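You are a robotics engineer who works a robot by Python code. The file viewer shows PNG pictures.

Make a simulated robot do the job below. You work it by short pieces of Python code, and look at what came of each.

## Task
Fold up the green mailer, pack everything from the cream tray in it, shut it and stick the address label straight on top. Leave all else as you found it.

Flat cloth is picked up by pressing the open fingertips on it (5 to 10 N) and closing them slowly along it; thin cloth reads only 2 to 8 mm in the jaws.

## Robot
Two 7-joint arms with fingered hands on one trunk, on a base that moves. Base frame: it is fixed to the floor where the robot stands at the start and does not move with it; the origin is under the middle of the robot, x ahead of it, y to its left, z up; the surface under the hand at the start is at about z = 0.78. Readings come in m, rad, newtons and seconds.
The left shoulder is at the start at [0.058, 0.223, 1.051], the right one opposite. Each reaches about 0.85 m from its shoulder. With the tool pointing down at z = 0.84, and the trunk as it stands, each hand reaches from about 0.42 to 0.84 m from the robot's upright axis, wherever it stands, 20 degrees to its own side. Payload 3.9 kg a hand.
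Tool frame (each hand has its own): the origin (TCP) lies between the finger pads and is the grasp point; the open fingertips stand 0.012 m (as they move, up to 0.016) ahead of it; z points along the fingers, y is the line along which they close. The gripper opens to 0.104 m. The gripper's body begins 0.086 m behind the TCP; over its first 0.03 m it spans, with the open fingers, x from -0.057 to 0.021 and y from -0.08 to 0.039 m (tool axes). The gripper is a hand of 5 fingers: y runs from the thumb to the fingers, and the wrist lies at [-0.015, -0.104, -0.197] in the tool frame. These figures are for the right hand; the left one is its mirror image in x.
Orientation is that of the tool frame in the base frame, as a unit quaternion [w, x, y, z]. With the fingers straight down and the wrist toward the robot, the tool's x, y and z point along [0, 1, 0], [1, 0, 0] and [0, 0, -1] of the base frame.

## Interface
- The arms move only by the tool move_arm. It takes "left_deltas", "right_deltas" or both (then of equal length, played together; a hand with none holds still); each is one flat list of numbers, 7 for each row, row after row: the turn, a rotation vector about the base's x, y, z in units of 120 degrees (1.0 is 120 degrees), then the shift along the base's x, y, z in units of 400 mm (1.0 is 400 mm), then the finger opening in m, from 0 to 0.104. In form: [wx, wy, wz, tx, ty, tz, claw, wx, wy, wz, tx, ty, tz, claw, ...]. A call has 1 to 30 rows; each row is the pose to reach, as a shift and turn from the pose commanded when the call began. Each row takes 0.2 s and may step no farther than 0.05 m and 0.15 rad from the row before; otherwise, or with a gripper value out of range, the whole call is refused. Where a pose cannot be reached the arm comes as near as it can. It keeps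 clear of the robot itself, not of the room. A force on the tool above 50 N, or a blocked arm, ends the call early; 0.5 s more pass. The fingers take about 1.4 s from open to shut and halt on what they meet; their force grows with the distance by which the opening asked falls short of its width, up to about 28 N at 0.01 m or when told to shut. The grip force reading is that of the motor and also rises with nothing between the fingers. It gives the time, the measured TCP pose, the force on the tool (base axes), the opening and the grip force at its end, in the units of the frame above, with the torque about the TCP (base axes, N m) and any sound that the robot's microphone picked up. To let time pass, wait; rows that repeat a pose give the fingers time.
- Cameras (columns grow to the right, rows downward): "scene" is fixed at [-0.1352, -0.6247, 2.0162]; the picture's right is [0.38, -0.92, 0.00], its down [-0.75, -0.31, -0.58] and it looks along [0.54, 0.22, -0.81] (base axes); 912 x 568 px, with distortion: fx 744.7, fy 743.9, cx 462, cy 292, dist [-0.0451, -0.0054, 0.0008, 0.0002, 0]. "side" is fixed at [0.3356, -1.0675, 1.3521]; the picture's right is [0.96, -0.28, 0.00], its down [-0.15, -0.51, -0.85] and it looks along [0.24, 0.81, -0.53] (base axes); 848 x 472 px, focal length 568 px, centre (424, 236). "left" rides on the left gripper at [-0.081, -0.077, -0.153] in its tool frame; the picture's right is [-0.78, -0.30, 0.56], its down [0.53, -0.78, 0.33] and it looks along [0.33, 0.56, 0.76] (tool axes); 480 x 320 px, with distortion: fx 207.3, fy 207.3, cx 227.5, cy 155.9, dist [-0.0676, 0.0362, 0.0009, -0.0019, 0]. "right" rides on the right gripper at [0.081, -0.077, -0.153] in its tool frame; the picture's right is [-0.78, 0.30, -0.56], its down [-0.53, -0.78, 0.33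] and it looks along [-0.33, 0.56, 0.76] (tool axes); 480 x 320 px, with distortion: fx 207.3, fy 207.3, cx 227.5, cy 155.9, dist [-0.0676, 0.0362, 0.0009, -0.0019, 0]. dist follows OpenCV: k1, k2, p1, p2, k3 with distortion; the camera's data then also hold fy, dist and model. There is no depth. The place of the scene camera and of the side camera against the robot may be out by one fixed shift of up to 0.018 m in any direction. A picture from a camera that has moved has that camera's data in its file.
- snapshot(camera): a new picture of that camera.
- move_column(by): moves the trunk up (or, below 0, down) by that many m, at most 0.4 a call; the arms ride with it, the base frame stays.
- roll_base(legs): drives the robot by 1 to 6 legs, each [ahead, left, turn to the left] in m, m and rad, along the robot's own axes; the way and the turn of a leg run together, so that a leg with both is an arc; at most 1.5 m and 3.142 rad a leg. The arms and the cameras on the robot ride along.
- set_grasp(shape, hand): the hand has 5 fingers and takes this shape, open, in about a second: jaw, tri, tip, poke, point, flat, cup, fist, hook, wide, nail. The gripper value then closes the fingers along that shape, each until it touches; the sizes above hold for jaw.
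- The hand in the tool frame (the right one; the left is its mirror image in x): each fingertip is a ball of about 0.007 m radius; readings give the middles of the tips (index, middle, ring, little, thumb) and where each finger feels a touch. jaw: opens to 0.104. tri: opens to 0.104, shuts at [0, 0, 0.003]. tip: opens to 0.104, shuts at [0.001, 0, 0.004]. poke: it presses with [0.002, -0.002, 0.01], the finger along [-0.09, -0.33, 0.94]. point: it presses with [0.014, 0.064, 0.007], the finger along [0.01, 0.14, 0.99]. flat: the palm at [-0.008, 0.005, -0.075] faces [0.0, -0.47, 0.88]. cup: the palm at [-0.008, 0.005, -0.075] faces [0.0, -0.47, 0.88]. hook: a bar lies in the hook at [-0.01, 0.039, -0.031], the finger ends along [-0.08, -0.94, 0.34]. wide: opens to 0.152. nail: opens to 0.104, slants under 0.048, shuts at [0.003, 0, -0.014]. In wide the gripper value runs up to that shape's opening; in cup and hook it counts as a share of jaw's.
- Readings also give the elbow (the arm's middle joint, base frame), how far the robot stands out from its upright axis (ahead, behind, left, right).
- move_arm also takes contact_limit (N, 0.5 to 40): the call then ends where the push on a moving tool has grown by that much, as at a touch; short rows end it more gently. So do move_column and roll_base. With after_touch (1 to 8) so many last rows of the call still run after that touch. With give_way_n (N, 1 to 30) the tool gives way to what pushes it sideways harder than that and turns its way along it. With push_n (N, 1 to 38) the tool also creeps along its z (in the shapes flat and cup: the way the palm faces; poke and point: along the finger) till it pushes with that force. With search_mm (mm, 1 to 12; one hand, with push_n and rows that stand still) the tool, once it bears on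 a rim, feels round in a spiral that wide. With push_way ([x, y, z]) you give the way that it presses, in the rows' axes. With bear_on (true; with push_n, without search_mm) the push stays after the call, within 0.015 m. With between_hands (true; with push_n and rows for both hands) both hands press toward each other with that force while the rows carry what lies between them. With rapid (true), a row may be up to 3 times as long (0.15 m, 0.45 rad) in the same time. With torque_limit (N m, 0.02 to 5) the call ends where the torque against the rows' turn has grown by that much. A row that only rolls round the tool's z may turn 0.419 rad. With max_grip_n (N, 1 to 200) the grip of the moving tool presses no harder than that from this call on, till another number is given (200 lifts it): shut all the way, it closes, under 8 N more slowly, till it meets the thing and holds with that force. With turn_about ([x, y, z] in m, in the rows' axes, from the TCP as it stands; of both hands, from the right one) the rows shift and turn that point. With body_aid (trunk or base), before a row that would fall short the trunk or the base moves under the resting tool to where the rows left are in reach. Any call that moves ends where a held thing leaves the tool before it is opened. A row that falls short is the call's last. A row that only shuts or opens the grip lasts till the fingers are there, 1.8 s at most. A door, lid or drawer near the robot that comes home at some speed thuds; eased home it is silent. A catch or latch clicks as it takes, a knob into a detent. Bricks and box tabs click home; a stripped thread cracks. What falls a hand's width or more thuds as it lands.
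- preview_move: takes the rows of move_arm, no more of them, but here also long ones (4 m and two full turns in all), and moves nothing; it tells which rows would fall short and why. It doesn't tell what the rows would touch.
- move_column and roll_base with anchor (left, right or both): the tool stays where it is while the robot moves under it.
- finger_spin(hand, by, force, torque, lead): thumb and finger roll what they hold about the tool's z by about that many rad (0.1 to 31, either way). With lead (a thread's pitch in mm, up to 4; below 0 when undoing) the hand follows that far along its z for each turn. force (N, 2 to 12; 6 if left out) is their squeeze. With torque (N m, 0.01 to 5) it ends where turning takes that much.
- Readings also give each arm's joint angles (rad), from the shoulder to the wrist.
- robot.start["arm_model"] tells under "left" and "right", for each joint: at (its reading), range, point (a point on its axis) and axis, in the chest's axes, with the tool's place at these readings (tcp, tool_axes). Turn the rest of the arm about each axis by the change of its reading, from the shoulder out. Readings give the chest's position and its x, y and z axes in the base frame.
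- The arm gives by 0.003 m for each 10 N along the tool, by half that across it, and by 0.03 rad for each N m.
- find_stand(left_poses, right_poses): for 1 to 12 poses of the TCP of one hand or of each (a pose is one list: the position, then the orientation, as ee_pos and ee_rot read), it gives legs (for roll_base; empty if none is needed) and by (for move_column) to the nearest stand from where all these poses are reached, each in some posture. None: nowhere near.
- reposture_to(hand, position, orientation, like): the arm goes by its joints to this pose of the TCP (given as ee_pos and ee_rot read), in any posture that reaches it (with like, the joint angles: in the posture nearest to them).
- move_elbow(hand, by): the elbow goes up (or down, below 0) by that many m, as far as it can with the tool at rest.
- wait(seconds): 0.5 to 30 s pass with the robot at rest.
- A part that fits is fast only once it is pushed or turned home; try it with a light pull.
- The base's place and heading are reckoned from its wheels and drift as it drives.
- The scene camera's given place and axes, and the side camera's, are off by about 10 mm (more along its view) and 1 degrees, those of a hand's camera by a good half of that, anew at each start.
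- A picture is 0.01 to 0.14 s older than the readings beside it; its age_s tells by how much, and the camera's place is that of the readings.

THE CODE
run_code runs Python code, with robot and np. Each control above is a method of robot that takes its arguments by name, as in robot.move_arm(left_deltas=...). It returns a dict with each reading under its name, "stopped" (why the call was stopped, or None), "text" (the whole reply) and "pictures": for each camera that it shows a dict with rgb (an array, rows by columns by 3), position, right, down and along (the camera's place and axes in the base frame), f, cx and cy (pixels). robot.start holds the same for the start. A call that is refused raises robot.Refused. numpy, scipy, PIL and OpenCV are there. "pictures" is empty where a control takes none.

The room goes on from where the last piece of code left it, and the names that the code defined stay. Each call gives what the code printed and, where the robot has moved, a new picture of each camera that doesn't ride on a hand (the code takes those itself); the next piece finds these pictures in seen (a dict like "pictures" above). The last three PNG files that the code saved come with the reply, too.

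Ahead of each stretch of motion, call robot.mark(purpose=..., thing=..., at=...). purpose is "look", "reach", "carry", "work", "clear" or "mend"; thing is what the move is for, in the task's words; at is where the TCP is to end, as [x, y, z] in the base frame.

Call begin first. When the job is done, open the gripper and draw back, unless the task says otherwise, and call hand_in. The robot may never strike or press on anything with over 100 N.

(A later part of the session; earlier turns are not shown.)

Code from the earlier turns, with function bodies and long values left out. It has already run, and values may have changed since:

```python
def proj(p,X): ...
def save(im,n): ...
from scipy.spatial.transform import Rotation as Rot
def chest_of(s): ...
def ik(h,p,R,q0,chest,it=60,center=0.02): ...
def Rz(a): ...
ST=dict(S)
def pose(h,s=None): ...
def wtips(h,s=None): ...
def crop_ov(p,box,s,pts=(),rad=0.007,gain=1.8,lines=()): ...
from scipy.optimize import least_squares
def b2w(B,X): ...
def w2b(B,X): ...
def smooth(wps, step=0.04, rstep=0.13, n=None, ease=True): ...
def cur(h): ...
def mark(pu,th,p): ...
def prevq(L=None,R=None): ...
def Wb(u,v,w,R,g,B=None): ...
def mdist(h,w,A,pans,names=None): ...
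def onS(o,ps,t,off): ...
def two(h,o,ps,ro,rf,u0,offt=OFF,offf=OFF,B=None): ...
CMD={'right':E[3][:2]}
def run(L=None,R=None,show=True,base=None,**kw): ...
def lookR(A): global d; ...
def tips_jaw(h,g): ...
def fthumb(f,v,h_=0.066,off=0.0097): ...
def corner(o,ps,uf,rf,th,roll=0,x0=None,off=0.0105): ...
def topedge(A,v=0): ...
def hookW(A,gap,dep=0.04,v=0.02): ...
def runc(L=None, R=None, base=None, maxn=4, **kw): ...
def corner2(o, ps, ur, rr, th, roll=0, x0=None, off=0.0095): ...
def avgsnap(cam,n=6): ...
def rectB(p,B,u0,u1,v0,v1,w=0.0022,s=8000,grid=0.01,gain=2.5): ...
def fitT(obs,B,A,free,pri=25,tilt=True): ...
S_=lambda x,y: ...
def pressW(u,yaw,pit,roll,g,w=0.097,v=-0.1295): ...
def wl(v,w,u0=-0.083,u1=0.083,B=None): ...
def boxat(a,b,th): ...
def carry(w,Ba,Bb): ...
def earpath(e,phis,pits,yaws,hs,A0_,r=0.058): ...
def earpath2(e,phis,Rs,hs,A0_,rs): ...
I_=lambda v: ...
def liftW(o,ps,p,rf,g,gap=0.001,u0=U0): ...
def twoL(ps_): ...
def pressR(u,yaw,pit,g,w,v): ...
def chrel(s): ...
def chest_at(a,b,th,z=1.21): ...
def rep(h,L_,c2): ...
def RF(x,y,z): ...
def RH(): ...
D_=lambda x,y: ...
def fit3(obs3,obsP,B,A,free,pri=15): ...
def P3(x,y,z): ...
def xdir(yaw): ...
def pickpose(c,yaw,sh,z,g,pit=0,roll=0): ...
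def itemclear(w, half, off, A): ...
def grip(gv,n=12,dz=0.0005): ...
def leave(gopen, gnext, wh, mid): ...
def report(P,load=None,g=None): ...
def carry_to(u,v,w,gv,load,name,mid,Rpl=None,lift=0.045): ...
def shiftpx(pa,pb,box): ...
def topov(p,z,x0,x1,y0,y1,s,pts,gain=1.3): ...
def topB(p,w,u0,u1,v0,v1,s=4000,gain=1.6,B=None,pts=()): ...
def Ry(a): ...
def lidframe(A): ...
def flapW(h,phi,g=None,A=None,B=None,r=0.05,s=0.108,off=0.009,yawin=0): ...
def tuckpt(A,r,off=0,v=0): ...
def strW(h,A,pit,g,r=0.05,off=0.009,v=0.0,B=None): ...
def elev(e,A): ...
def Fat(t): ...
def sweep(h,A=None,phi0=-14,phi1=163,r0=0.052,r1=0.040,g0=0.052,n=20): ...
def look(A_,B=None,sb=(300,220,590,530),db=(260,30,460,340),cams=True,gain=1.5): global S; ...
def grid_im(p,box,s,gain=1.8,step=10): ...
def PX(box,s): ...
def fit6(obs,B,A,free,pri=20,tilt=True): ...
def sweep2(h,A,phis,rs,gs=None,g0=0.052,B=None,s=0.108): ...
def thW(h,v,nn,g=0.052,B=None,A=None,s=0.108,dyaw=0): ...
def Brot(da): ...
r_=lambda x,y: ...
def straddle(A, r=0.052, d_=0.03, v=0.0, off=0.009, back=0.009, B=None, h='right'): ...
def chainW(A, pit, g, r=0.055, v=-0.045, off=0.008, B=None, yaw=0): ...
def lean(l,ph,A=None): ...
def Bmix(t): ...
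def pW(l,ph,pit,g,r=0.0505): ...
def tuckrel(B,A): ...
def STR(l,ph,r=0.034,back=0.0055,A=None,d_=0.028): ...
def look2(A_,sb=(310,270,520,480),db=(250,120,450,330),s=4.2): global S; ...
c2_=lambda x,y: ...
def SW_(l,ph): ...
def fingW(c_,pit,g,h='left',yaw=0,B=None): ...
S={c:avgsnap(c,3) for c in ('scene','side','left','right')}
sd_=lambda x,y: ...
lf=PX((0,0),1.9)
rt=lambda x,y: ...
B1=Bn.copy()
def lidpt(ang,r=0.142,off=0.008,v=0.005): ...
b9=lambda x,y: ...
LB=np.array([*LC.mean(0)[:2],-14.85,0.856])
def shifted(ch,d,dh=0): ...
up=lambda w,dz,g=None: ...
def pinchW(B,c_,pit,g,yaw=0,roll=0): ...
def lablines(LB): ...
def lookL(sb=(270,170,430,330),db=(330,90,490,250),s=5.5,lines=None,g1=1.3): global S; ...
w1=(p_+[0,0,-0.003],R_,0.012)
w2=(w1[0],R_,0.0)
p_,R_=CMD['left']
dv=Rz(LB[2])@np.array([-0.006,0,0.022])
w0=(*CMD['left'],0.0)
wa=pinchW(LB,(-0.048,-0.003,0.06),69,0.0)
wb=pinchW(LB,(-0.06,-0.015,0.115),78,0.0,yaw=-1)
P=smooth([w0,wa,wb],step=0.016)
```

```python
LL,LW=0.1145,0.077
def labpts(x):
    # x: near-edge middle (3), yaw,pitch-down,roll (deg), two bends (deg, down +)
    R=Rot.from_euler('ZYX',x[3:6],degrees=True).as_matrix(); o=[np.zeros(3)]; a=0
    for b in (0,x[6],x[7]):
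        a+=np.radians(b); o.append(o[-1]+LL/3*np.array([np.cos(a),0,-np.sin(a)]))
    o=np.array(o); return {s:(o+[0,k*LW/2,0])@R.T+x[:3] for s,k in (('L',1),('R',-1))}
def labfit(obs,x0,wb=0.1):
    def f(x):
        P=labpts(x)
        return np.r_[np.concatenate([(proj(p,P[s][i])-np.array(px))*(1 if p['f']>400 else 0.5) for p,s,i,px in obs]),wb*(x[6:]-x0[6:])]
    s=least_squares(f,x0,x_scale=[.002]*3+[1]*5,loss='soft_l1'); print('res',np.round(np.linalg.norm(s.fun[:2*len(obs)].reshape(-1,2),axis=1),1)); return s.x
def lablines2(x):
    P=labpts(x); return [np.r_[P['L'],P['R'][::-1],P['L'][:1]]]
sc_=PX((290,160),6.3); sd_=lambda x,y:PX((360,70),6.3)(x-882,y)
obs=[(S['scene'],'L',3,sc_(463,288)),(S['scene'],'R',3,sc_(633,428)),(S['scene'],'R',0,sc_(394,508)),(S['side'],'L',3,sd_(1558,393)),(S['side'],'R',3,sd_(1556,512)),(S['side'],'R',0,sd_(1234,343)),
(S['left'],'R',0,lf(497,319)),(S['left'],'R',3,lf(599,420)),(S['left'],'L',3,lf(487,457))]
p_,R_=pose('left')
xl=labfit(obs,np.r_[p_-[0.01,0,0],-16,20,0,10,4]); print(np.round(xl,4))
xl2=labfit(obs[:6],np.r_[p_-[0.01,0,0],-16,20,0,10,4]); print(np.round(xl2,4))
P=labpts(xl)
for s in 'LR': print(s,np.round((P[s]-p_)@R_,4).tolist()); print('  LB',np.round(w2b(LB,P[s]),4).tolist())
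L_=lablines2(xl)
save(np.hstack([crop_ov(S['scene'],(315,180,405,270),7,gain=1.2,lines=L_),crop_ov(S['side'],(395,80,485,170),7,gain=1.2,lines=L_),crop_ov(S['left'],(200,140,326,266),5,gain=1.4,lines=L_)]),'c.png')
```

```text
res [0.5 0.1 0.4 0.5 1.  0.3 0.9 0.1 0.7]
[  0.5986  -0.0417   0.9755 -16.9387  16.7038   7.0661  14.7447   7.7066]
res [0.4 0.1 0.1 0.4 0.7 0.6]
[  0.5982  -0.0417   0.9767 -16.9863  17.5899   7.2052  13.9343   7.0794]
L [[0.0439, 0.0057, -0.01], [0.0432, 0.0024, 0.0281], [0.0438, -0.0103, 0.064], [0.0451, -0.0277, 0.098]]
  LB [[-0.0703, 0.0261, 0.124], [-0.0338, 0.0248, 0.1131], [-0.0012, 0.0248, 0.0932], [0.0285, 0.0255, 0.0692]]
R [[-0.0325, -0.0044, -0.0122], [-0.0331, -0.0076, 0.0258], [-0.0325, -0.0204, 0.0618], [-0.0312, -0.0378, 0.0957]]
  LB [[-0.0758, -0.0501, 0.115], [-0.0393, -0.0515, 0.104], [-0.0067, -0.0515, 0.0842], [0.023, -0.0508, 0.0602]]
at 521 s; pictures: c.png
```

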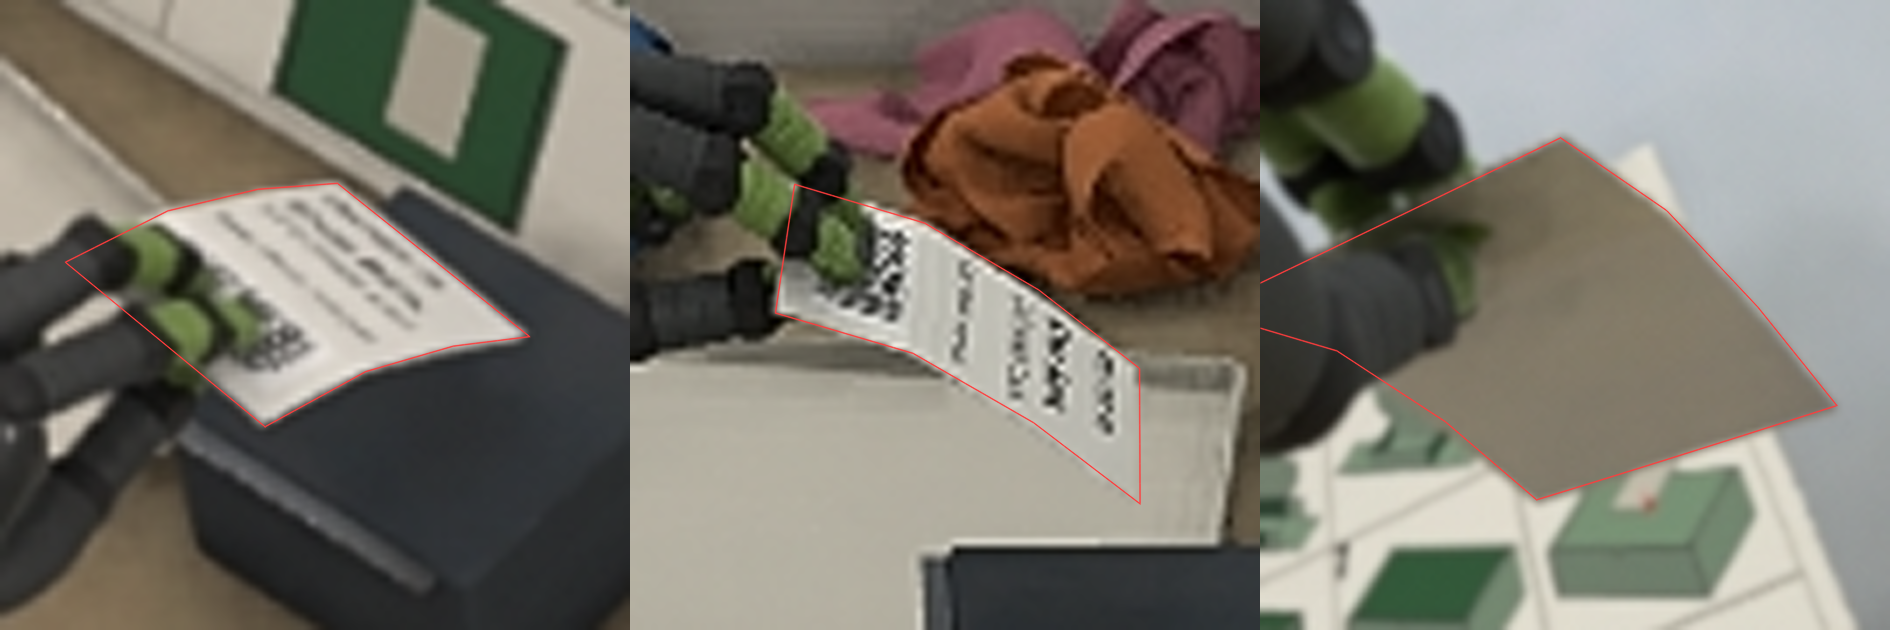

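```python
from scipy.ndimage import map_coordinates as mc, gaussian_filter1d as gf
def edgefit(p,B,a,b,nrm,half=0.006,n=30,ch=None,sign=0):
    # a,b: box-frame 3D ends of an edge; nrm: box-frame direction to search. gives offsets along nrm at both ends, and angle
    a,b,nrm=map(lambda v:np.array(v,float),(a,b,nrm)); ts=np.linspace(0,1,n); ss=np.linspace(-half,half,81); im=p['rgb'].astype(float)
    im=im[...,ch] if ch is not None else im.mean(-1); o=[]
    for t in ts:
        uv=proj(p,b2w(B,a+(b-a)*t+ss[:,None]*nrm)); v=mc(im,[uv[:,1],uv[:,0]],order=3); d=gf(v,3,order=1,mode='nearest')
        d=np.abs(d) if sign==0 else sign*d; k=np.argmax(d); w=np.clip(d-0.5*d[k],0,None)*(np.abs(np.arange(81)-k)<20); o.append((ss*w).sum()/w.sum())
    o=np.array(o); L_=np.linalg.norm(b-a); c=np.polyfit(ts*L_,o,1); res=o-np.polyval(c,ts*L_); k=np.abs(res)<2*res.std()+1e-5; c=np.polyfit(ts[k]*L_,o[k],1)
    d=(b-a)/L_; sg=np.sign(np.cross(d,nrm)[2])
    return round(float(np.polyval(c,L_/2)),4),round(float(sg*np.degrees(c[0])),2),round(float(res[k].std()),4)
SB={c:avgsnap(c,8) for c in ('scene','side')}
p=SB['scene']
print('scene back',edgefit(p,B1,(0.09,-0.085,0.084),(0.09,0.115,0.084),(1,0,0),ch=0,sign=1))
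print('scene left',edgefit(p,B1,(-0.075,0.134,0.085),(0.075,0.134,0.085),(0,1,0),ch=0,sign=1))
print('scene lid front',edgefit(p,B1,(-0.082,-0.11,0.079),(-0.082,0.11,0.079),(1,0,0),ch=1,sign=1,half=0.004))
print('scene lid left',edgefit(p,B1,(-0.075,0.123,0.079),(0.075,0.123,0.084),(0,1,0),ch=1,sign=-1,half=0.004))
print('scene front bottom',edgefit(p,B1,(-0.088,-0.12,0.0),(-0.088,0.12,0.0),(1,0,0),ch=0,sign=-1))
p=SB['side']
print('side back top',edgefit(p,B1,(0.088,-0.11,0.084),(0.088,0.11,0.084),(1,0,0),ch=1,sign=-1))
print('side back bottom',edgefit(p,B1,(0.088,-0.11,0.0),(0.088,0.11,0.0),(1,0,0),ch=0,sign=1))
print('side right bottom',edgefit(p,B1,(-0.07,-0.133,0.0),(0.075,-0.133,0.0),(0,1,0),ch=0,sign=-1,half=0.008))
# label in tool frame
Rl=Rot.from_euler('ZYX',xl[3:6],degrees=True).as_matrix(); p_,R_=pose('left')
LT=(R_.T@(xl[:3]-p_),R_.T@Rl); print(np.round(LT[0],4),np.round(Rot.from_matrix(LT[1]).as_rotvec(degrees=True),1))
def labW(u,v,w,tilt,g=0.0,yaw=0,roll=0):
    Rl=Rot.from_euler('ZYX',[yaw,tilt,roll],degrees=True).as_matrix(); Rt=Rl@LT[1].T
    return Wb(*(np.array([u,v,w])-Rt@LT[0]),Rt,g)
qL=np.array(ST['left_joint angles']); qR=np.array(ST['right_joint angles']); ch=chest_of(ST)
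for nm,w in [('hover',labW(-0.042,-0.018,0.16,20)),('fin',labW(-0.052,-0.018,0.106,30))]:
    q,e,er,mg,el=ik('left',w[0],w[1],qL,ch,it=100); print('  ',nm,np.round(q,2),round(e,3),round(er,2),round(mg,2),np.round(el,2),'wrist',np.round(w2b(B1,w[0]+w[1]@[0.015,-0.104,-0.197]),3))
for yaw in (90,70,50):
  for pit in (-3,10):
    for u in (0.038,-0.038):
        w=fingW((u,-0.018,0.09),pit,0.01,'right',yaw); q,e,er,mg,el=ik('right',w[0],w[1],qR,ch,it=100); print('  ',yaw,pit,u,np.round(q,2),round(e,3),round(er,2),round(mg,2),np.round(el,2))
```

```text
scene back (0.0005, -0.28, 0.0001)
scene left (0.0006, -0.35, 0.0001)
scene lid front (0.0015, -0.27, 0.0001)
scene lid left (0.0006, -0.48, 0.0001)
scene front bottom (-0.0001, -0.31, 0.0001)
side back top (0.0018, -0.14, 0.0002)
side back bottom (-0.0007, -1.31, 0.0013)
side right bottom (-0.0005, -0.23, 0.0005)
[ 0.0057  0.0007 -0.0111] [-59.5 -70.1 -66.9]
   hover [ 0.39  0.16 -1.17  1.83 -1.51 -1.11  1.63] 0.0 0.0 0.56 [0.16 0.09 0.84] wrist [-0.249 -0.028  0.108]
   fin [ 0.3   0.16 -1.14  1.82 -1.4  -1.08  1.56] 0.0 0.0 0.56 [0.14 0.1  0.83] wrist [-0.265 -0.028  0.09 ]
   90 -3 0.038 [ 1.26  0.54 -1.19  1.42  1.57 -1.2  -0.63] 0.0 0.0 0.81 [ 0.13 -0.56  1.05]
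   90 -3 -0.038 [ 1.24  0.65 -1.25  1.76  1.49 -1.13 -0.38] 0.0 0.0 0.75 [ 0.1  -0.58  1.05]
   90 10 0.038 [ 1.07  0.59 -0.98  1.45  1.63 -1.12 -0.78] 0.0 0.0 0.89 [ 0.1  -0.57  1.01]
   90 10 -0.038 [ 1.04  0.73 -1.08  1.79  1.57 -0.99 -0.55] 0.0 0.0 0.72 [ 0.06 -0.59  1.01]
   70 -3 0.038 [ 1.27  0.6  -1.26  1.59  1.34 -1.08 -0.12] 0.0 0.0 0.92 [ 0.12 -0.57  1.05]
   70 -3 -0.038 [ 1.25  0.69 -1.31  1.9   1.22 -1.09  0.14] 0.0 0.0 0.61 [ 0.09 -0.59  1.05]
   70 10 0.038 [ 1.13  0.71 -1.17  1.69  1.35 -0.86 -0.2 ] 0.0 0.0 0.83 [ 0.08 -0.59  1.03]
   70 10 -0.038 [ 1.09  0.81 -1.22  1.99  1.15 -0.85  0.08] 0.0 0.0 0.53 [ 0.05 -0.61  1.03]
   50 -3 0.038 [ 1.29  0.61 -1.32  1.72  1.08 -1.1   0.42] 0.0 0.0 0.8 [ 0.12 -0.58  1.06]
   50 -3 -0.038 [ 1.28  0.67 -1.37  2.    0.96 -1.17  0.66] 0.0 0.0 0.51 [ 0.1  -0.59  1.06]
   50 10 0.038 [ 1.13  0.71 -1.23  1.85  0.87 -0.91  0.47] 0.0 0.0 0.66 [ 0.07 -0.59  1.03]
   50 10 -0.038 [ 1.05  0.77 -1.23  2.13  0.7  -1.03  0.68] 0.0 0.0 0.39 [ 0.05 -0.6   1.02]
at 521 s; pictures: none, as the robot has not moved
```

```python
B1[:2]=b2w(B1,[0.0007,0.0005,0])[:2]; B1[2]-=0.3
wh=labW(-0.042,-0.018,0.158,20)
wm=labW(-0.02,0.10,0.19,18,yaw=4,roll=2)
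P=smooth([(*CMD['left'],0.0),wm,wh],step=0.028)
print(len(P),prevq(L=P))
for w in P[::2]+P[-1:]:
    cam=w[0]+w[1]@[-0.081,-0.077,-0.153]; wr=w[0]+w[1]@[0.015,-0.104,-0.197]; fe=w[0]+w[1]@[0.007,-0.033,0.097]
    print(np.round(w2b(B1,cam),3),np.round(w2b(B1,wr),3),np.round(w2b(B1,fe),3))
```

```text
13 every row is in reach
[-0.102  0.177  0.149] [-0.169  0.26   0.131] [0.128 0.315 0.139]
[-0.119  0.131  0.151] [-0.184  0.216  0.132] [0.114 0.264 0.138]
[-0.137  0.078  0.153] [-0.201  0.164  0.132] [0.099 0.205 0.136]
[-0.155  0.022  0.154] [-0.216  0.109  0.131] [0.084 0.141 0.134]
[-0.172 -0.032  0.154] [-0.23   0.056  0.129] [0.071 0.08  0.129]
[-0.184 -0.08   0.143] [-0.241  0.009  0.118] [0.061 0.025 0.113]
[-0.193 -0.118  0.131] [-0.249 -0.028  0.106] [ 0.053 -0.018  0.097]
[-0.193 -0.118  0.131] [-0.249 -0.028  0.106] [ 0.053 -0.018  0.097]
at 521 s; pictures: scene, side
```

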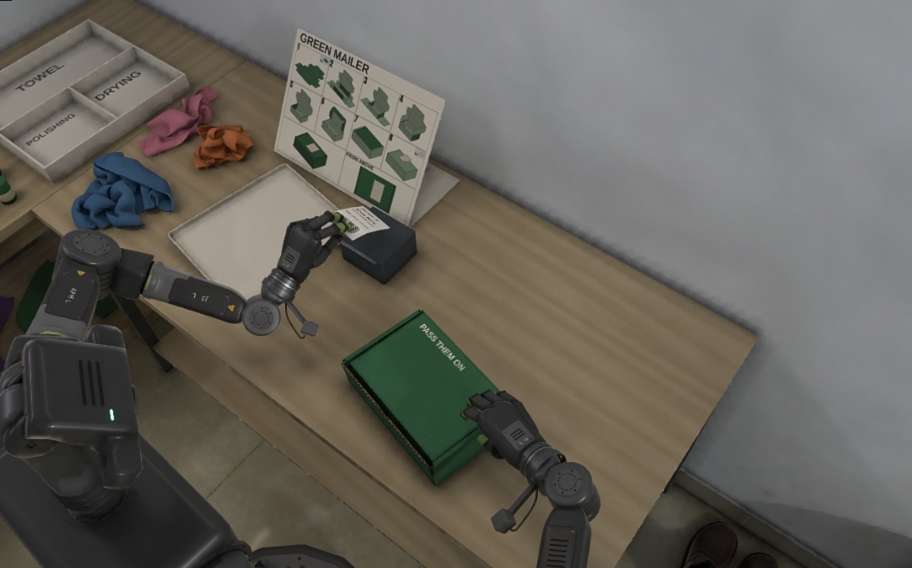

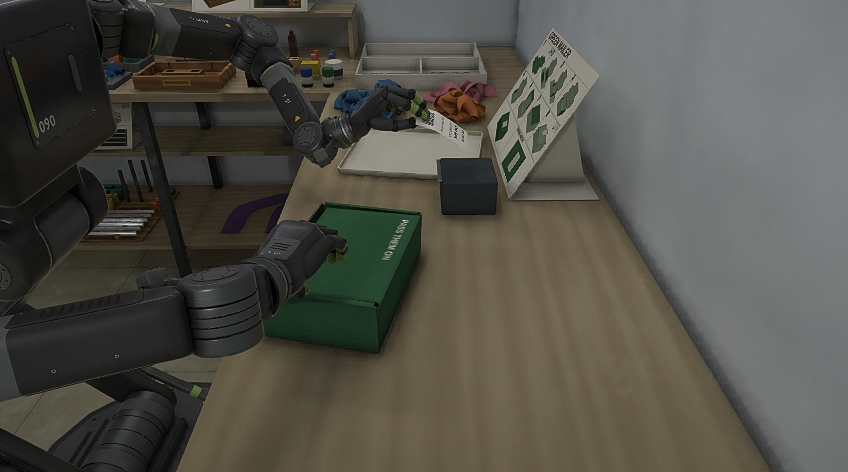

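```python
wh=labW(-0.041,-0.018,0.163,20)
P=smooth([(*CMD['left'],0.0),wm,wh],step=0.026)
mark('carry','address label',wh[0])
r=runc(L=P,base='cmd')
def labnow(b1=14.5,b2=7.5):
    p_,R_=pose('left'); return np.r_[p_+R_@LT[0],Rot.from_matrix(R_@LT[1]).as_euler('ZYX',degrees=True),b1,b2]
def lookB(lines=None,sb=(360,325,480,445),db=(270,170,390,290),s=7.3):
    global S
    S={c_:avgsnap(c_,5) for c_ in ('scene','side','left','right')}; L_=lines or []
    save(np.hstack([crop_ov(S['scene'],sb,s,gain=1.25),crop_ov(S['side'],db,s,gain=1.25)]),'c.png')
    save(np.hstack([crop_ov(S['left'],(0,0,480,320),1.9,lines=L_,gain=1.3),crop_ov(S['right'],(0,0,480,320),1.9,lines=L_,gain=1.3)]),'a.png')
xn=labnow(); print(np.round(xn,4),B1)
lookB(lablines2(xn))
```

```text
t 524.6 stopped: None
  left [0.3765, -0.3065, 0.9404] F [-1.1, 1.0, -0.1] M [-0.01, -0.01, 0.04] g 0.0 9.4 el [0.3072, 0.0666, 0.9478]
  right [0.3475, -0.4284, 0.9143] F [0.4, -0.3, 0.0] M [0.0, 0.03, 0.01] g 0.0292 0.1 el [-0.0395, -0.6381, 1.0381]
  | left_touch: [[-0.0078, -0.001, 0.003], [0.0092, 0.0011, 0.0022], -, -, [-0.0004, -0.0005, 0.0035]]
  | left joints allow a turn about the tool's z of: [2.793, -1.571]
[  0.3695  -0.2966   0.9433 -28.2368  19.8707  -0.077   14.5      7.5   ] [  0.4170839   -0.29756426 -28.24035704   0.7819    ]
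at 525 s; pictures: scene, side, c.png, a.png
```

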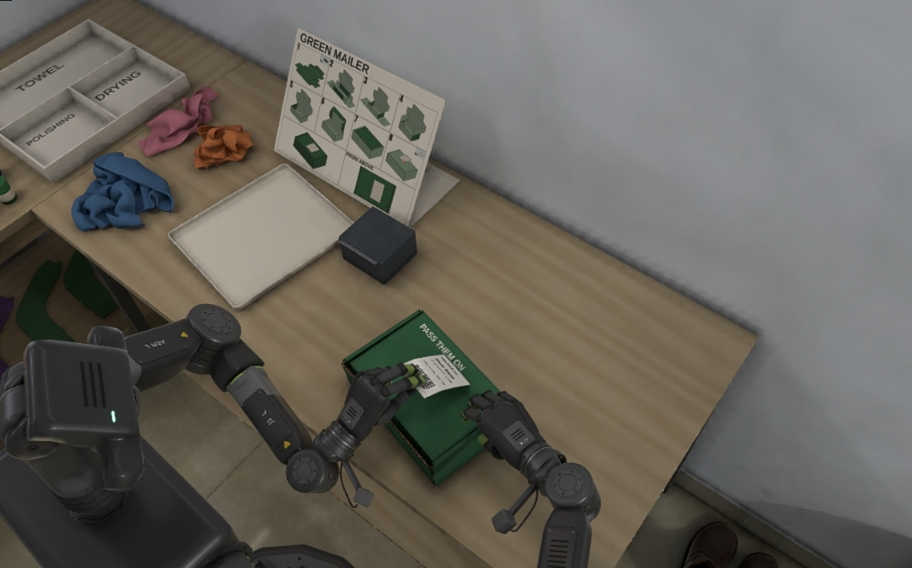

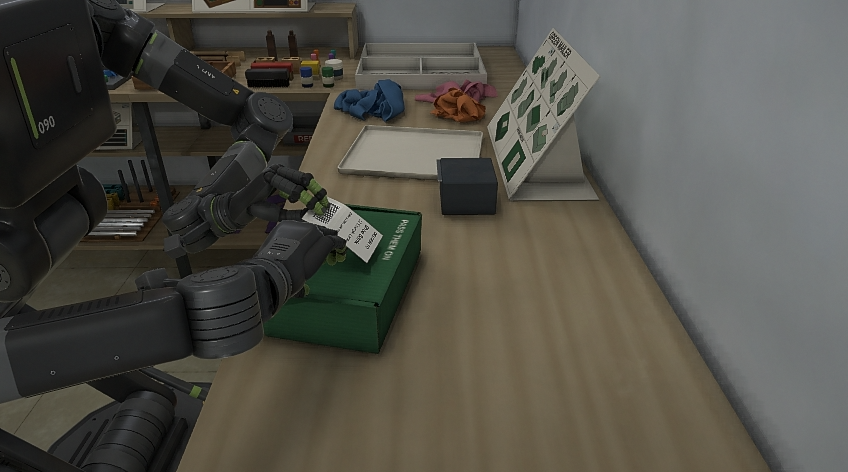

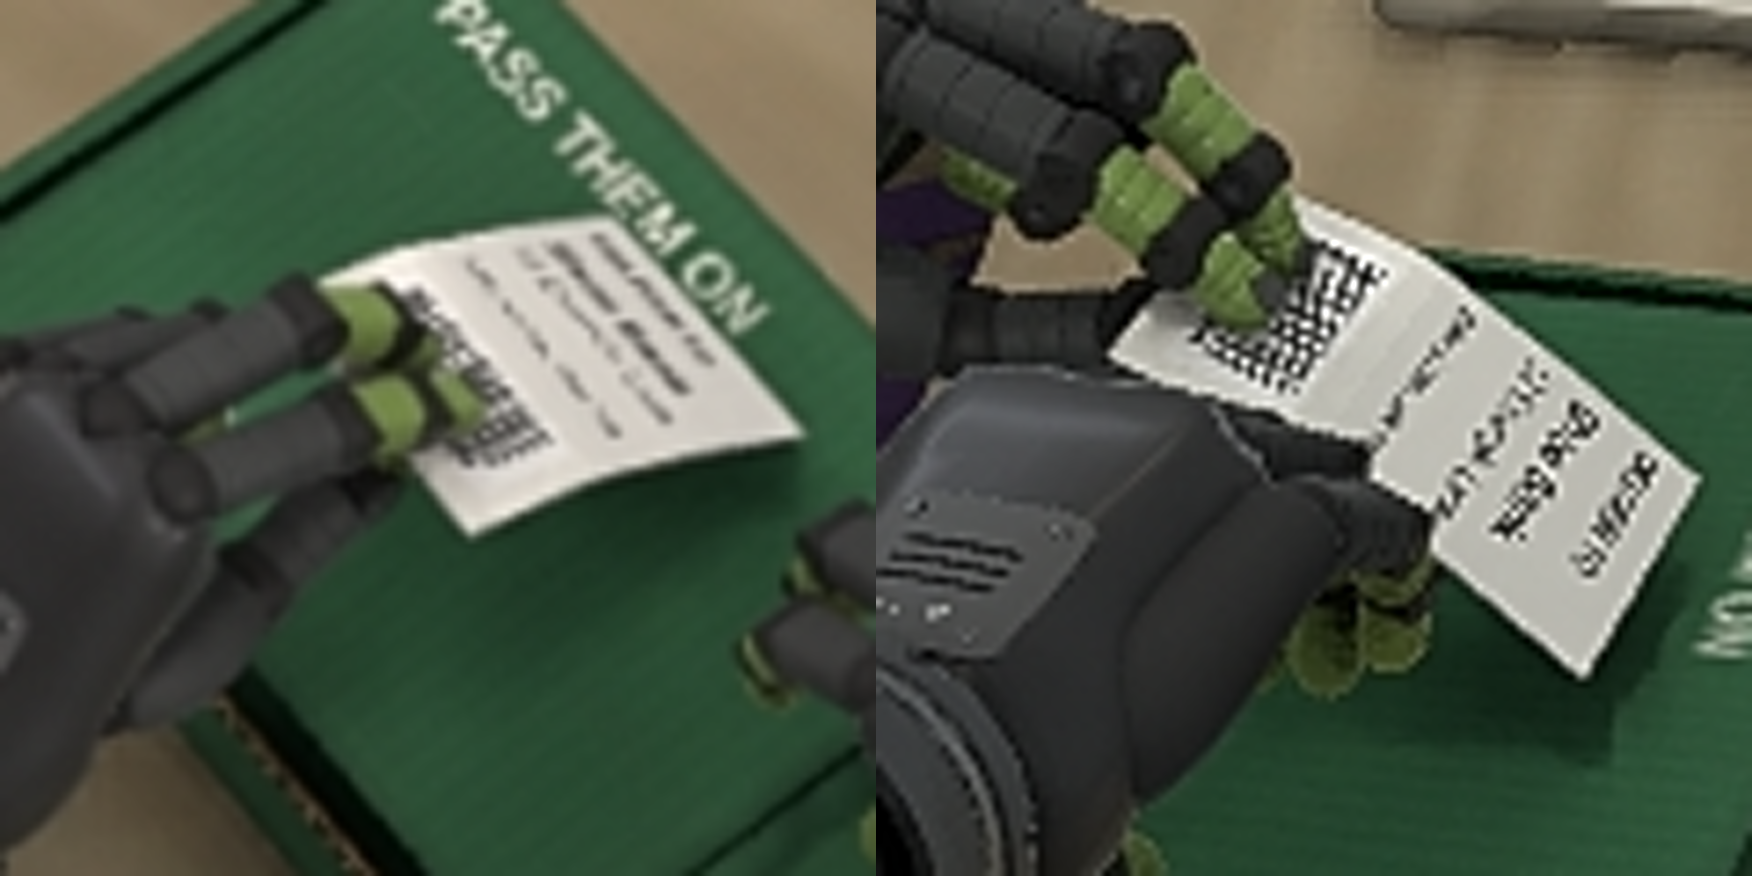

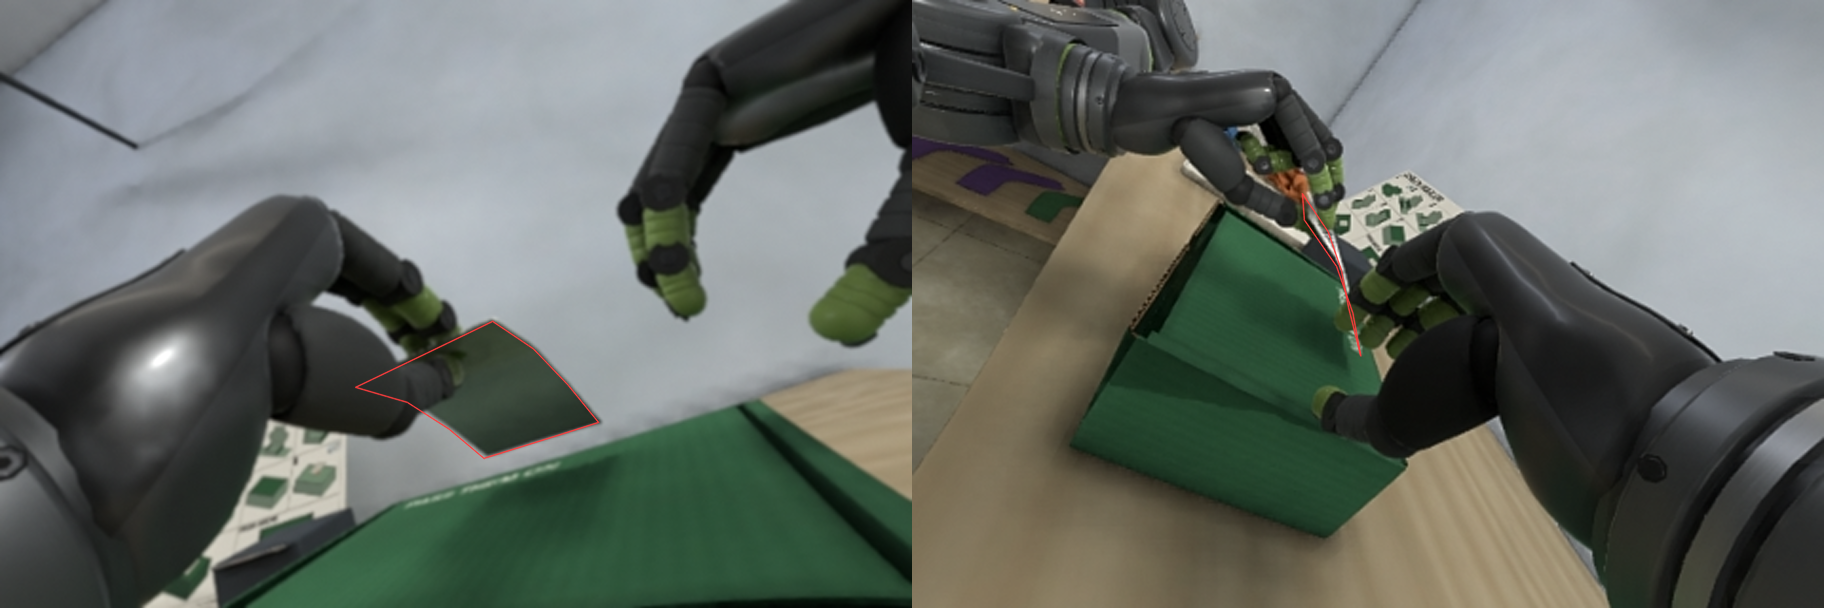

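```python
sc_=PX((360,325),7.3); sd_=lambda x,y:PX((270,170),7.3)(x-876,y)
obs=[(S['scene'],'L',3,sc_(616,213)),(S['scene'],'R',3,sc_(808,436)),(S['scene'],'R',0,sc_(469,538)),(S['side'],'L',3,sd_(1702,478)),(S['side'],'R',3,sd_(1585,681)),(S['side'],'R',0,sd_(1108,355))]
xf=labfit(obs,xn); print(np.round(xf,4),'yaw rel',xf[3]-B1[2])
# refine on edges
def edgeres(x,pics):
    P=labpts(x); out=[]
    for p,edges in pics:
        im=p['rgb'].astype(float)[...,2]
        for (s0,i0),(s1,i1),t0,t1 in edges:
            a,b=P[s0][i0],P[s1][i1]; cen=proj(p,(P['L'][2]+P['R'][1])/2)
            for t in np.linspace(t0,t1,10):
                X=a+(b-a)*t; uv=proj(p,X); d=proj(p,X+(b-a)*0.01)-uv; n=np.array([d[1],-d[0]])/np.linalg.norm(d)
                if n@(uv-cen)<0:n=-n
                ss=np.linspace(-2.5,2.5,51); q=uv+ss[:,None]*n; v=mc(im,[q[:,1],q[:,0]],order=3); g=-gf(v,2,order=1,mode='nearest'); w=np.clip(g-0.5*g.max(),0,None)
                out.append((p,(s0,i0),(s1,i1),t,uv+n*(ss*w).sum()/w.sum(),n))
    return out
def refine(x,pics):
    for it in range(2):
        E=edgeres(x,pics); x0=x.copy()
        def f(y):
            P=labpts(y); return np.r_[[(proj(p,P[a[0]][a[1]]*(1-t)+P[b[0]][b[1]]*t)-q)@n for p,a,b,t,q,n in E],0.05*(y[6:]-x0[6:])]
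        s=least_squares(f,x,x_scale=[.002]*3+[1]*5,loss='soft_l1',f_scale=0.3); x=s.x
    print('rms',np.sqrt(np.mean(s.fun**2)).round(2)); return x
pics=[(S['scene'],[(('L',3),('R',3),.5,.95),(('R',0),('R',1),.1,.9),(('R',1),('R',2),.1,.9),(('R',2),('R',3),.1,.9),(('L',1),('L',2),.1,.9),(('L',2),('L',3),.1,.8),(('R',0),('L',0),.05,.25)]),
      (S['side'],[(('L',3),('R',3),.05,.95),(('R',2),('R',3),.2,.9),(('L',1),('L',2),.1,.9),(('L',2),('L',3),.1,.9),(('R',0),('R',1),.1,.5),(('R',0),('L',0),.05,.25)])]
xr=refine(xf,pics); print(np.round(xr,4),'yaw rel',xr[3]-B1[2])
P=labpts(xr)
for s in 'LR': print(s,np.round(w2b(B1,P[s]),4).tolist())
```

```text
res [0.2 0.1 0.5 0.4 0.1 0.5]
[  0.3702  -0.295    0.9457 -29.8596  19.6111   0.7906  15.3612   8.2019] yaw rel -1.6192000245515423
rms 0.14
[  0.3696  -0.2948   0.9457 -29.3839  20.3633   0.3753  17.1375   2.5119] yaw rel -1.143584686532126
L [[-0.0423, 0.0184, 0.1641], [-0.0065, 0.0177, 0.1508], [0.0237, 0.0172, 0.1275], [0.053, 0.0167, 0.103]]
R [[-0.044, -0.0586, 0.1636], [-0.0083, -0.0593, 0.1503], [0.022, -0.0598, 0.1271], [0.0513, -0.0603, 0.1025]]
at 525 s; pictures: none, as the robot has not moved
```

```python
xm=xr.copy(); xm[3]=B1[2]-1.3; xm[5]=0.5
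Rl=Rot.from_euler('ZYX',xm[3:6],degrees=True).as_matrix(); p_,R_=pose('left')
LT=(R_.T@(xm[:3]-p_),R_.T@Rl)
uF=0.056; vL=-0.020
P=[labW(-0.0415,vL,0.157,20.3,yaw=-0.5),labW(-0.040,vL,0.150,20.3)]
for w_,t_ in zip(np.linspace(0.144,0.109,6),np.linspace(20.5,29,6)):
    h_=w_-0.083; P.append(labW(uF-np.sqrt(0.1130**2-h_**2),vL,w_,t_))
for w in P: print(np.round(w2b(B1,w[0]),4),np.round(w2b(B1,w[0]+w[1]@np.array(ST['left_fingertips'][4])),4),np.round(w2b(B1,w[0]+w[1]@[0,-0.0265,-0.044]),4))
print(prevq(L=P))
mark('carry','address label',P[-1][0])
r=runc(L=P,contact_limit=2.5)
lookB()
print(np.round(w2b(B1,wtips('left')),4).tolist())
```

```text
[-0.0297 -0.0268  0.1517] [-0.0296 -0.0273  0.1455] [-0.0788 -0.0326  0.1378]
[-0.0282 -0.0267  0.1447] [-0.0281 -0.0272  0.1385] [-0.0772 -0.0329  0.1308]
[-0.0273 -0.0267  0.1387] [-0.0272 -0.0272  0.1325] [-0.0764 -0.0329  0.125 ]
[-0.0316 -0.0267  0.1314] [-0.0317 -0.0272  0.1251] [-0.0811 -0.0329  0.1191]
[-0.0353 -0.0267  0.124 ] [-0.0356 -0.0272  0.1178] [-0.0851 -0.0329  0.1132]
[-0.0384 -0.0267  0.1167] [-0.0389 -0.0272  0.1105] [-0.0885 -0.0329  0.1074]
[-0.041  -0.0267  0.1093] [-0.0416 -0.0272  0.1032] [-0.0914 -0.0329  0.1015]
[-0.0431 -0.0267  0.102 ] [-0.0439 -0.0272  0.0959] [-0.0937 -0.0329  0.0957]
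every row is in reach
t 528.0 stopped: None
  left [0.3681, -0.2981, 0.8852] F [-2.3, 0.3, 0.1] M [-0.02, 0.01, 0.01] g 0.0 9.8 el [0.2789, 0.0749, 0.9151]
  right [0.3466, -0.4258, 0.9149] F [-0.3, 0.4, -0.2] M [-0.01, -0.01, -0.01] g 0.0292 0.1 el [-0.0395, -0.6381, 1.0381]
  | left_touch: [[-0.0085, -0.001, 0.0035], [0.0084, 0.0009, 0.0024], -, -, [-0.0011, -0.0014, 0.0028]]
  | left joints allow a turn about the tool's z of: [2.793, -1.396]
[[-0.0383, -0.0318, 0.1055], [-0.0385, -0.0138, 0.1069], [-0.1073, -0.0032, 0.1237], [-0.1128, 0.0078, 0.1217], [-0.0437, -0.0241, 0.0971]]
at 528 s; pictures: scene, side, c.png, a.png
```

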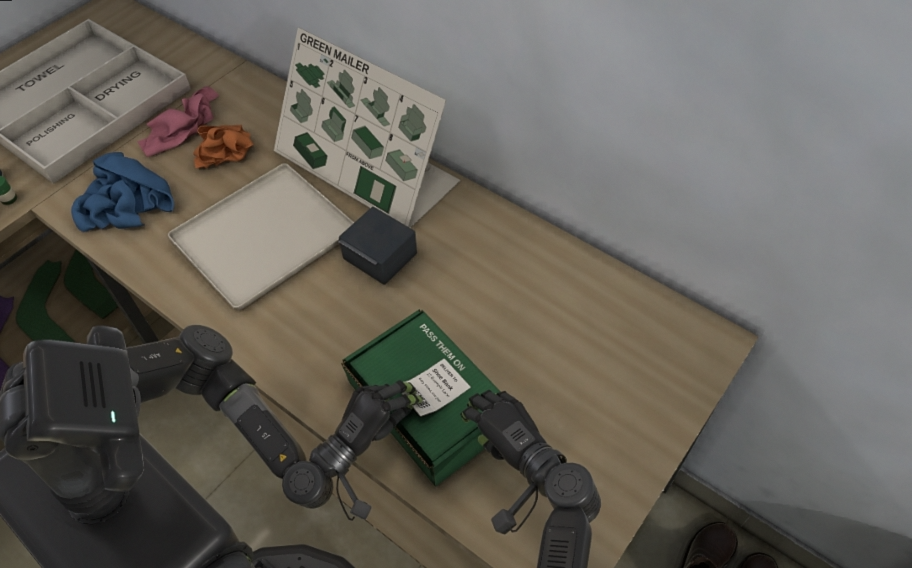

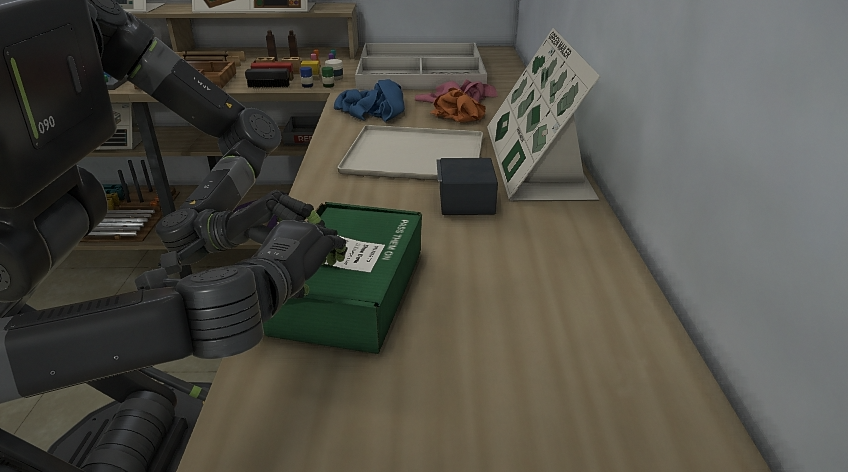

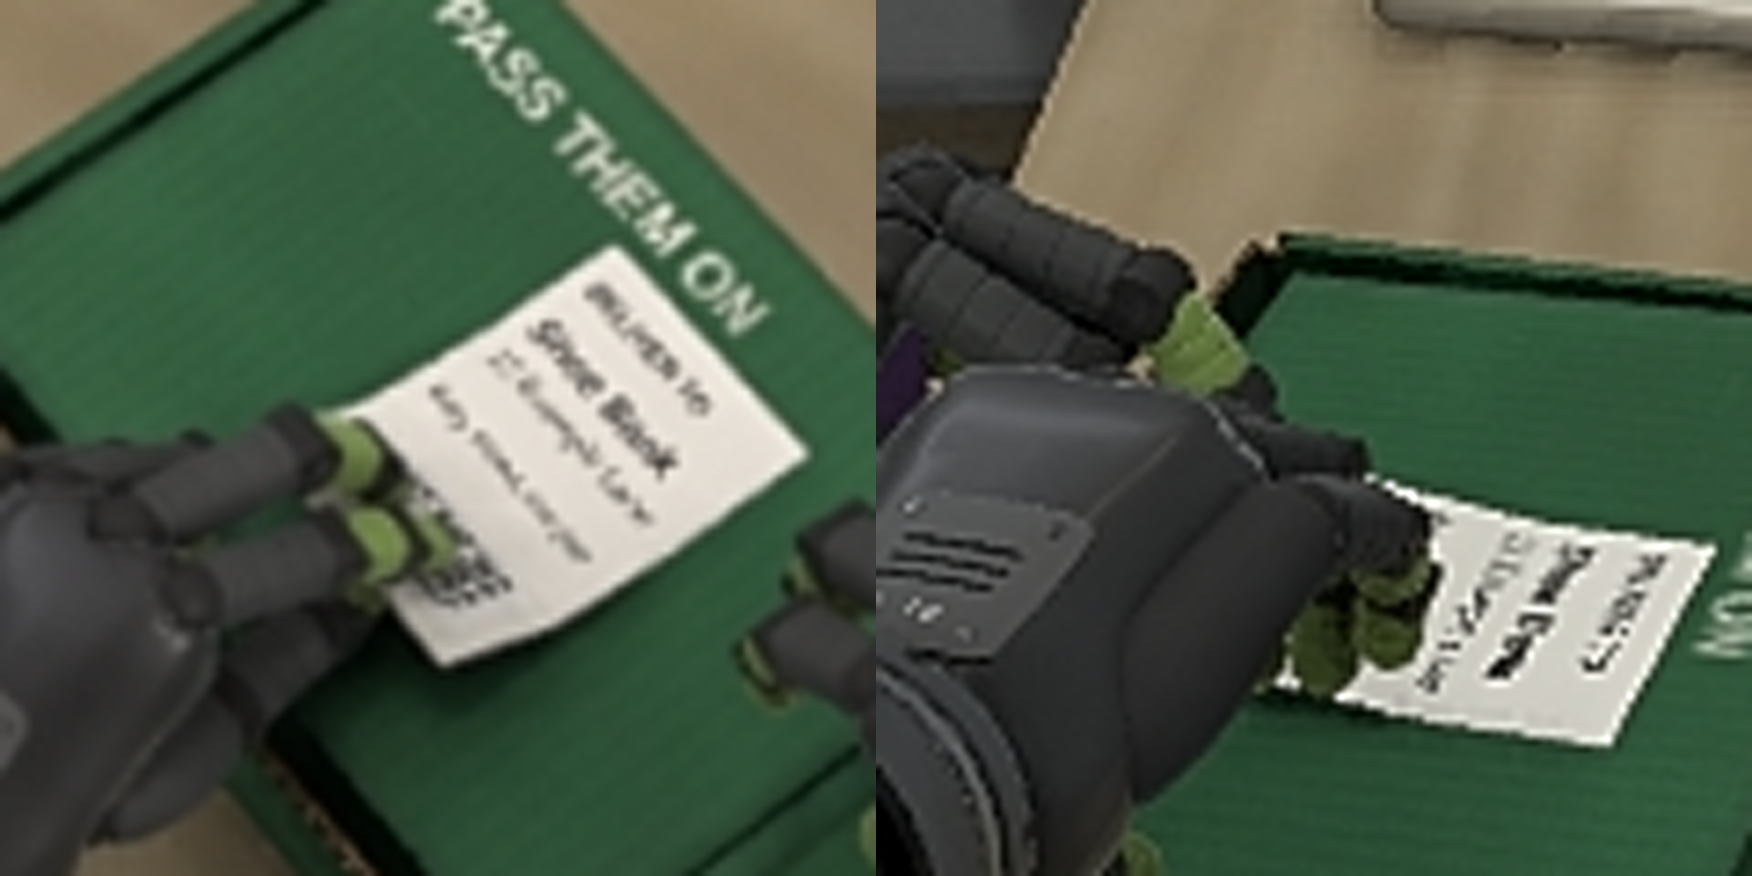

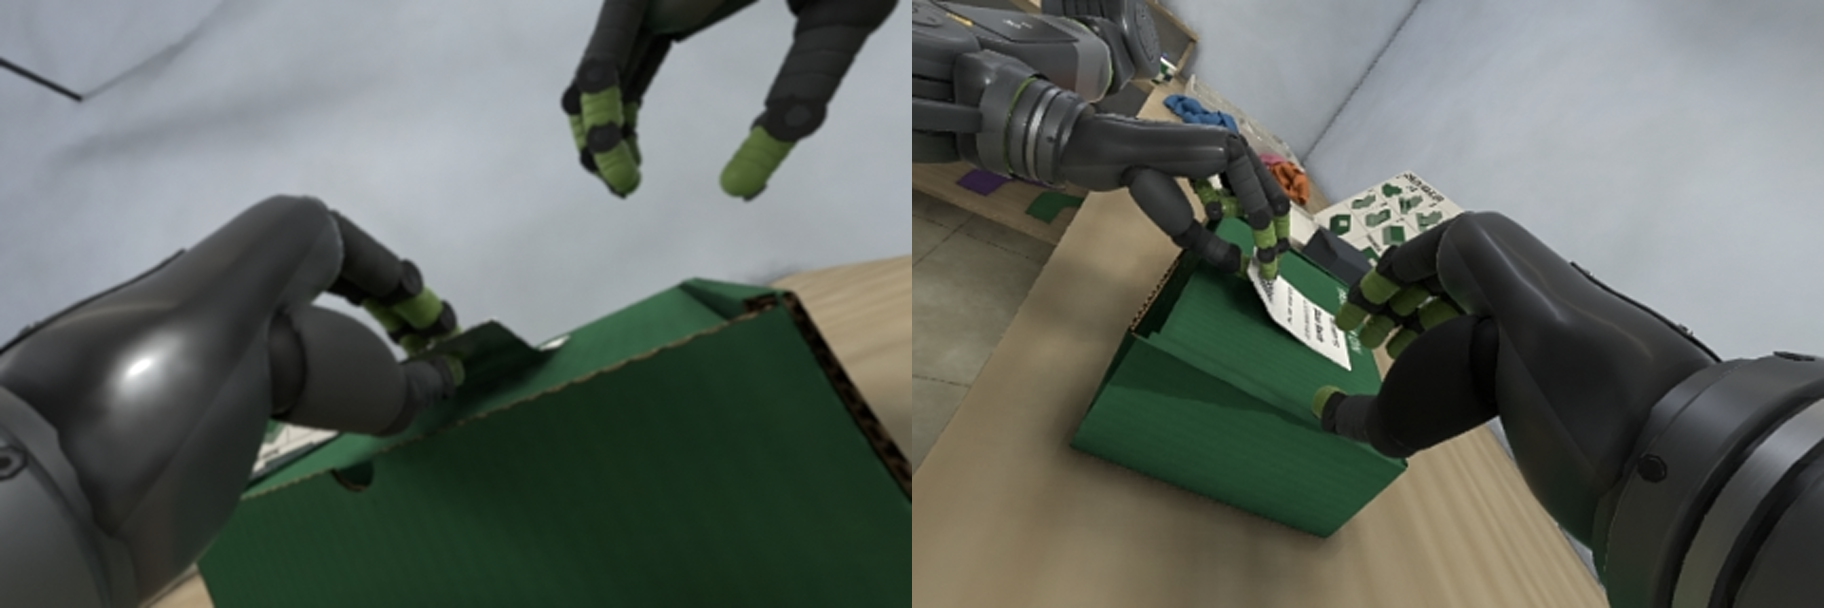

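```python
SB={c:avgsnap(c,8) for c in ('scene','side')}
def boxchk(SB):
    p=SB['scene']
    print('box back',edgefit(p,B1,(0.09,-0.06,0.084),(0.09,0.115,0.084),(1,0,0),ch=0,sign=1),'left',edgefit(p,B1,(-0.075,0.134,0.085),(0.075,0.134,0.085),(0,1,0),ch=0,sign=1),'side back',edgefit(SB['side'],B1,(0.088,-0.11,0.084),(0.088,0.11,0.084),(1,0,0),ch=1,sign=-1))
boxchk(SB)
for c_ in ('scene','side'):
    p=SB[c_]
    print(c_,'far',edgefit(p,B1,(0.056,-0.053,0.0845),(0.056,0.013,0.0845),(1,0,0),ch=2,sign=-1,half=0.005),'L',edgefit(p,B1,(0.02,0.0185,0.0835),(0.052,0.0185,0.0845),(0,1,0),ch=2,sign=-1),'R',edgefit(p,B1,(0.02,-0.0585,0.0835),(0.052,-0.0585,0.0845),(0,1,0),ch=2,sign=1))
save(np.hstack([topB(SB[c_],0.084,-0.10,0.10,-0.11,0.07,s=4500,gain=1.2) for c_ in ('scene','side')]),'a.png')
```

```text
box back (-0.0003, 0.01, 0.0001) left (0.0, -0.02, 0.0001) side back (0.0011, 0.15, 0.0002)
scene far (-0.001, -0.52, 0.0001) L (0.0013, -1.71, 0.0001) R (0.0017, -1.22, 0.0001)
side far (-0.0016, -0.52, 0.0002) L (0.0021, -4.11, 0.0005) R (0.0024, -3.81, 0.0004)
at 528 s; pictures: a.png
```

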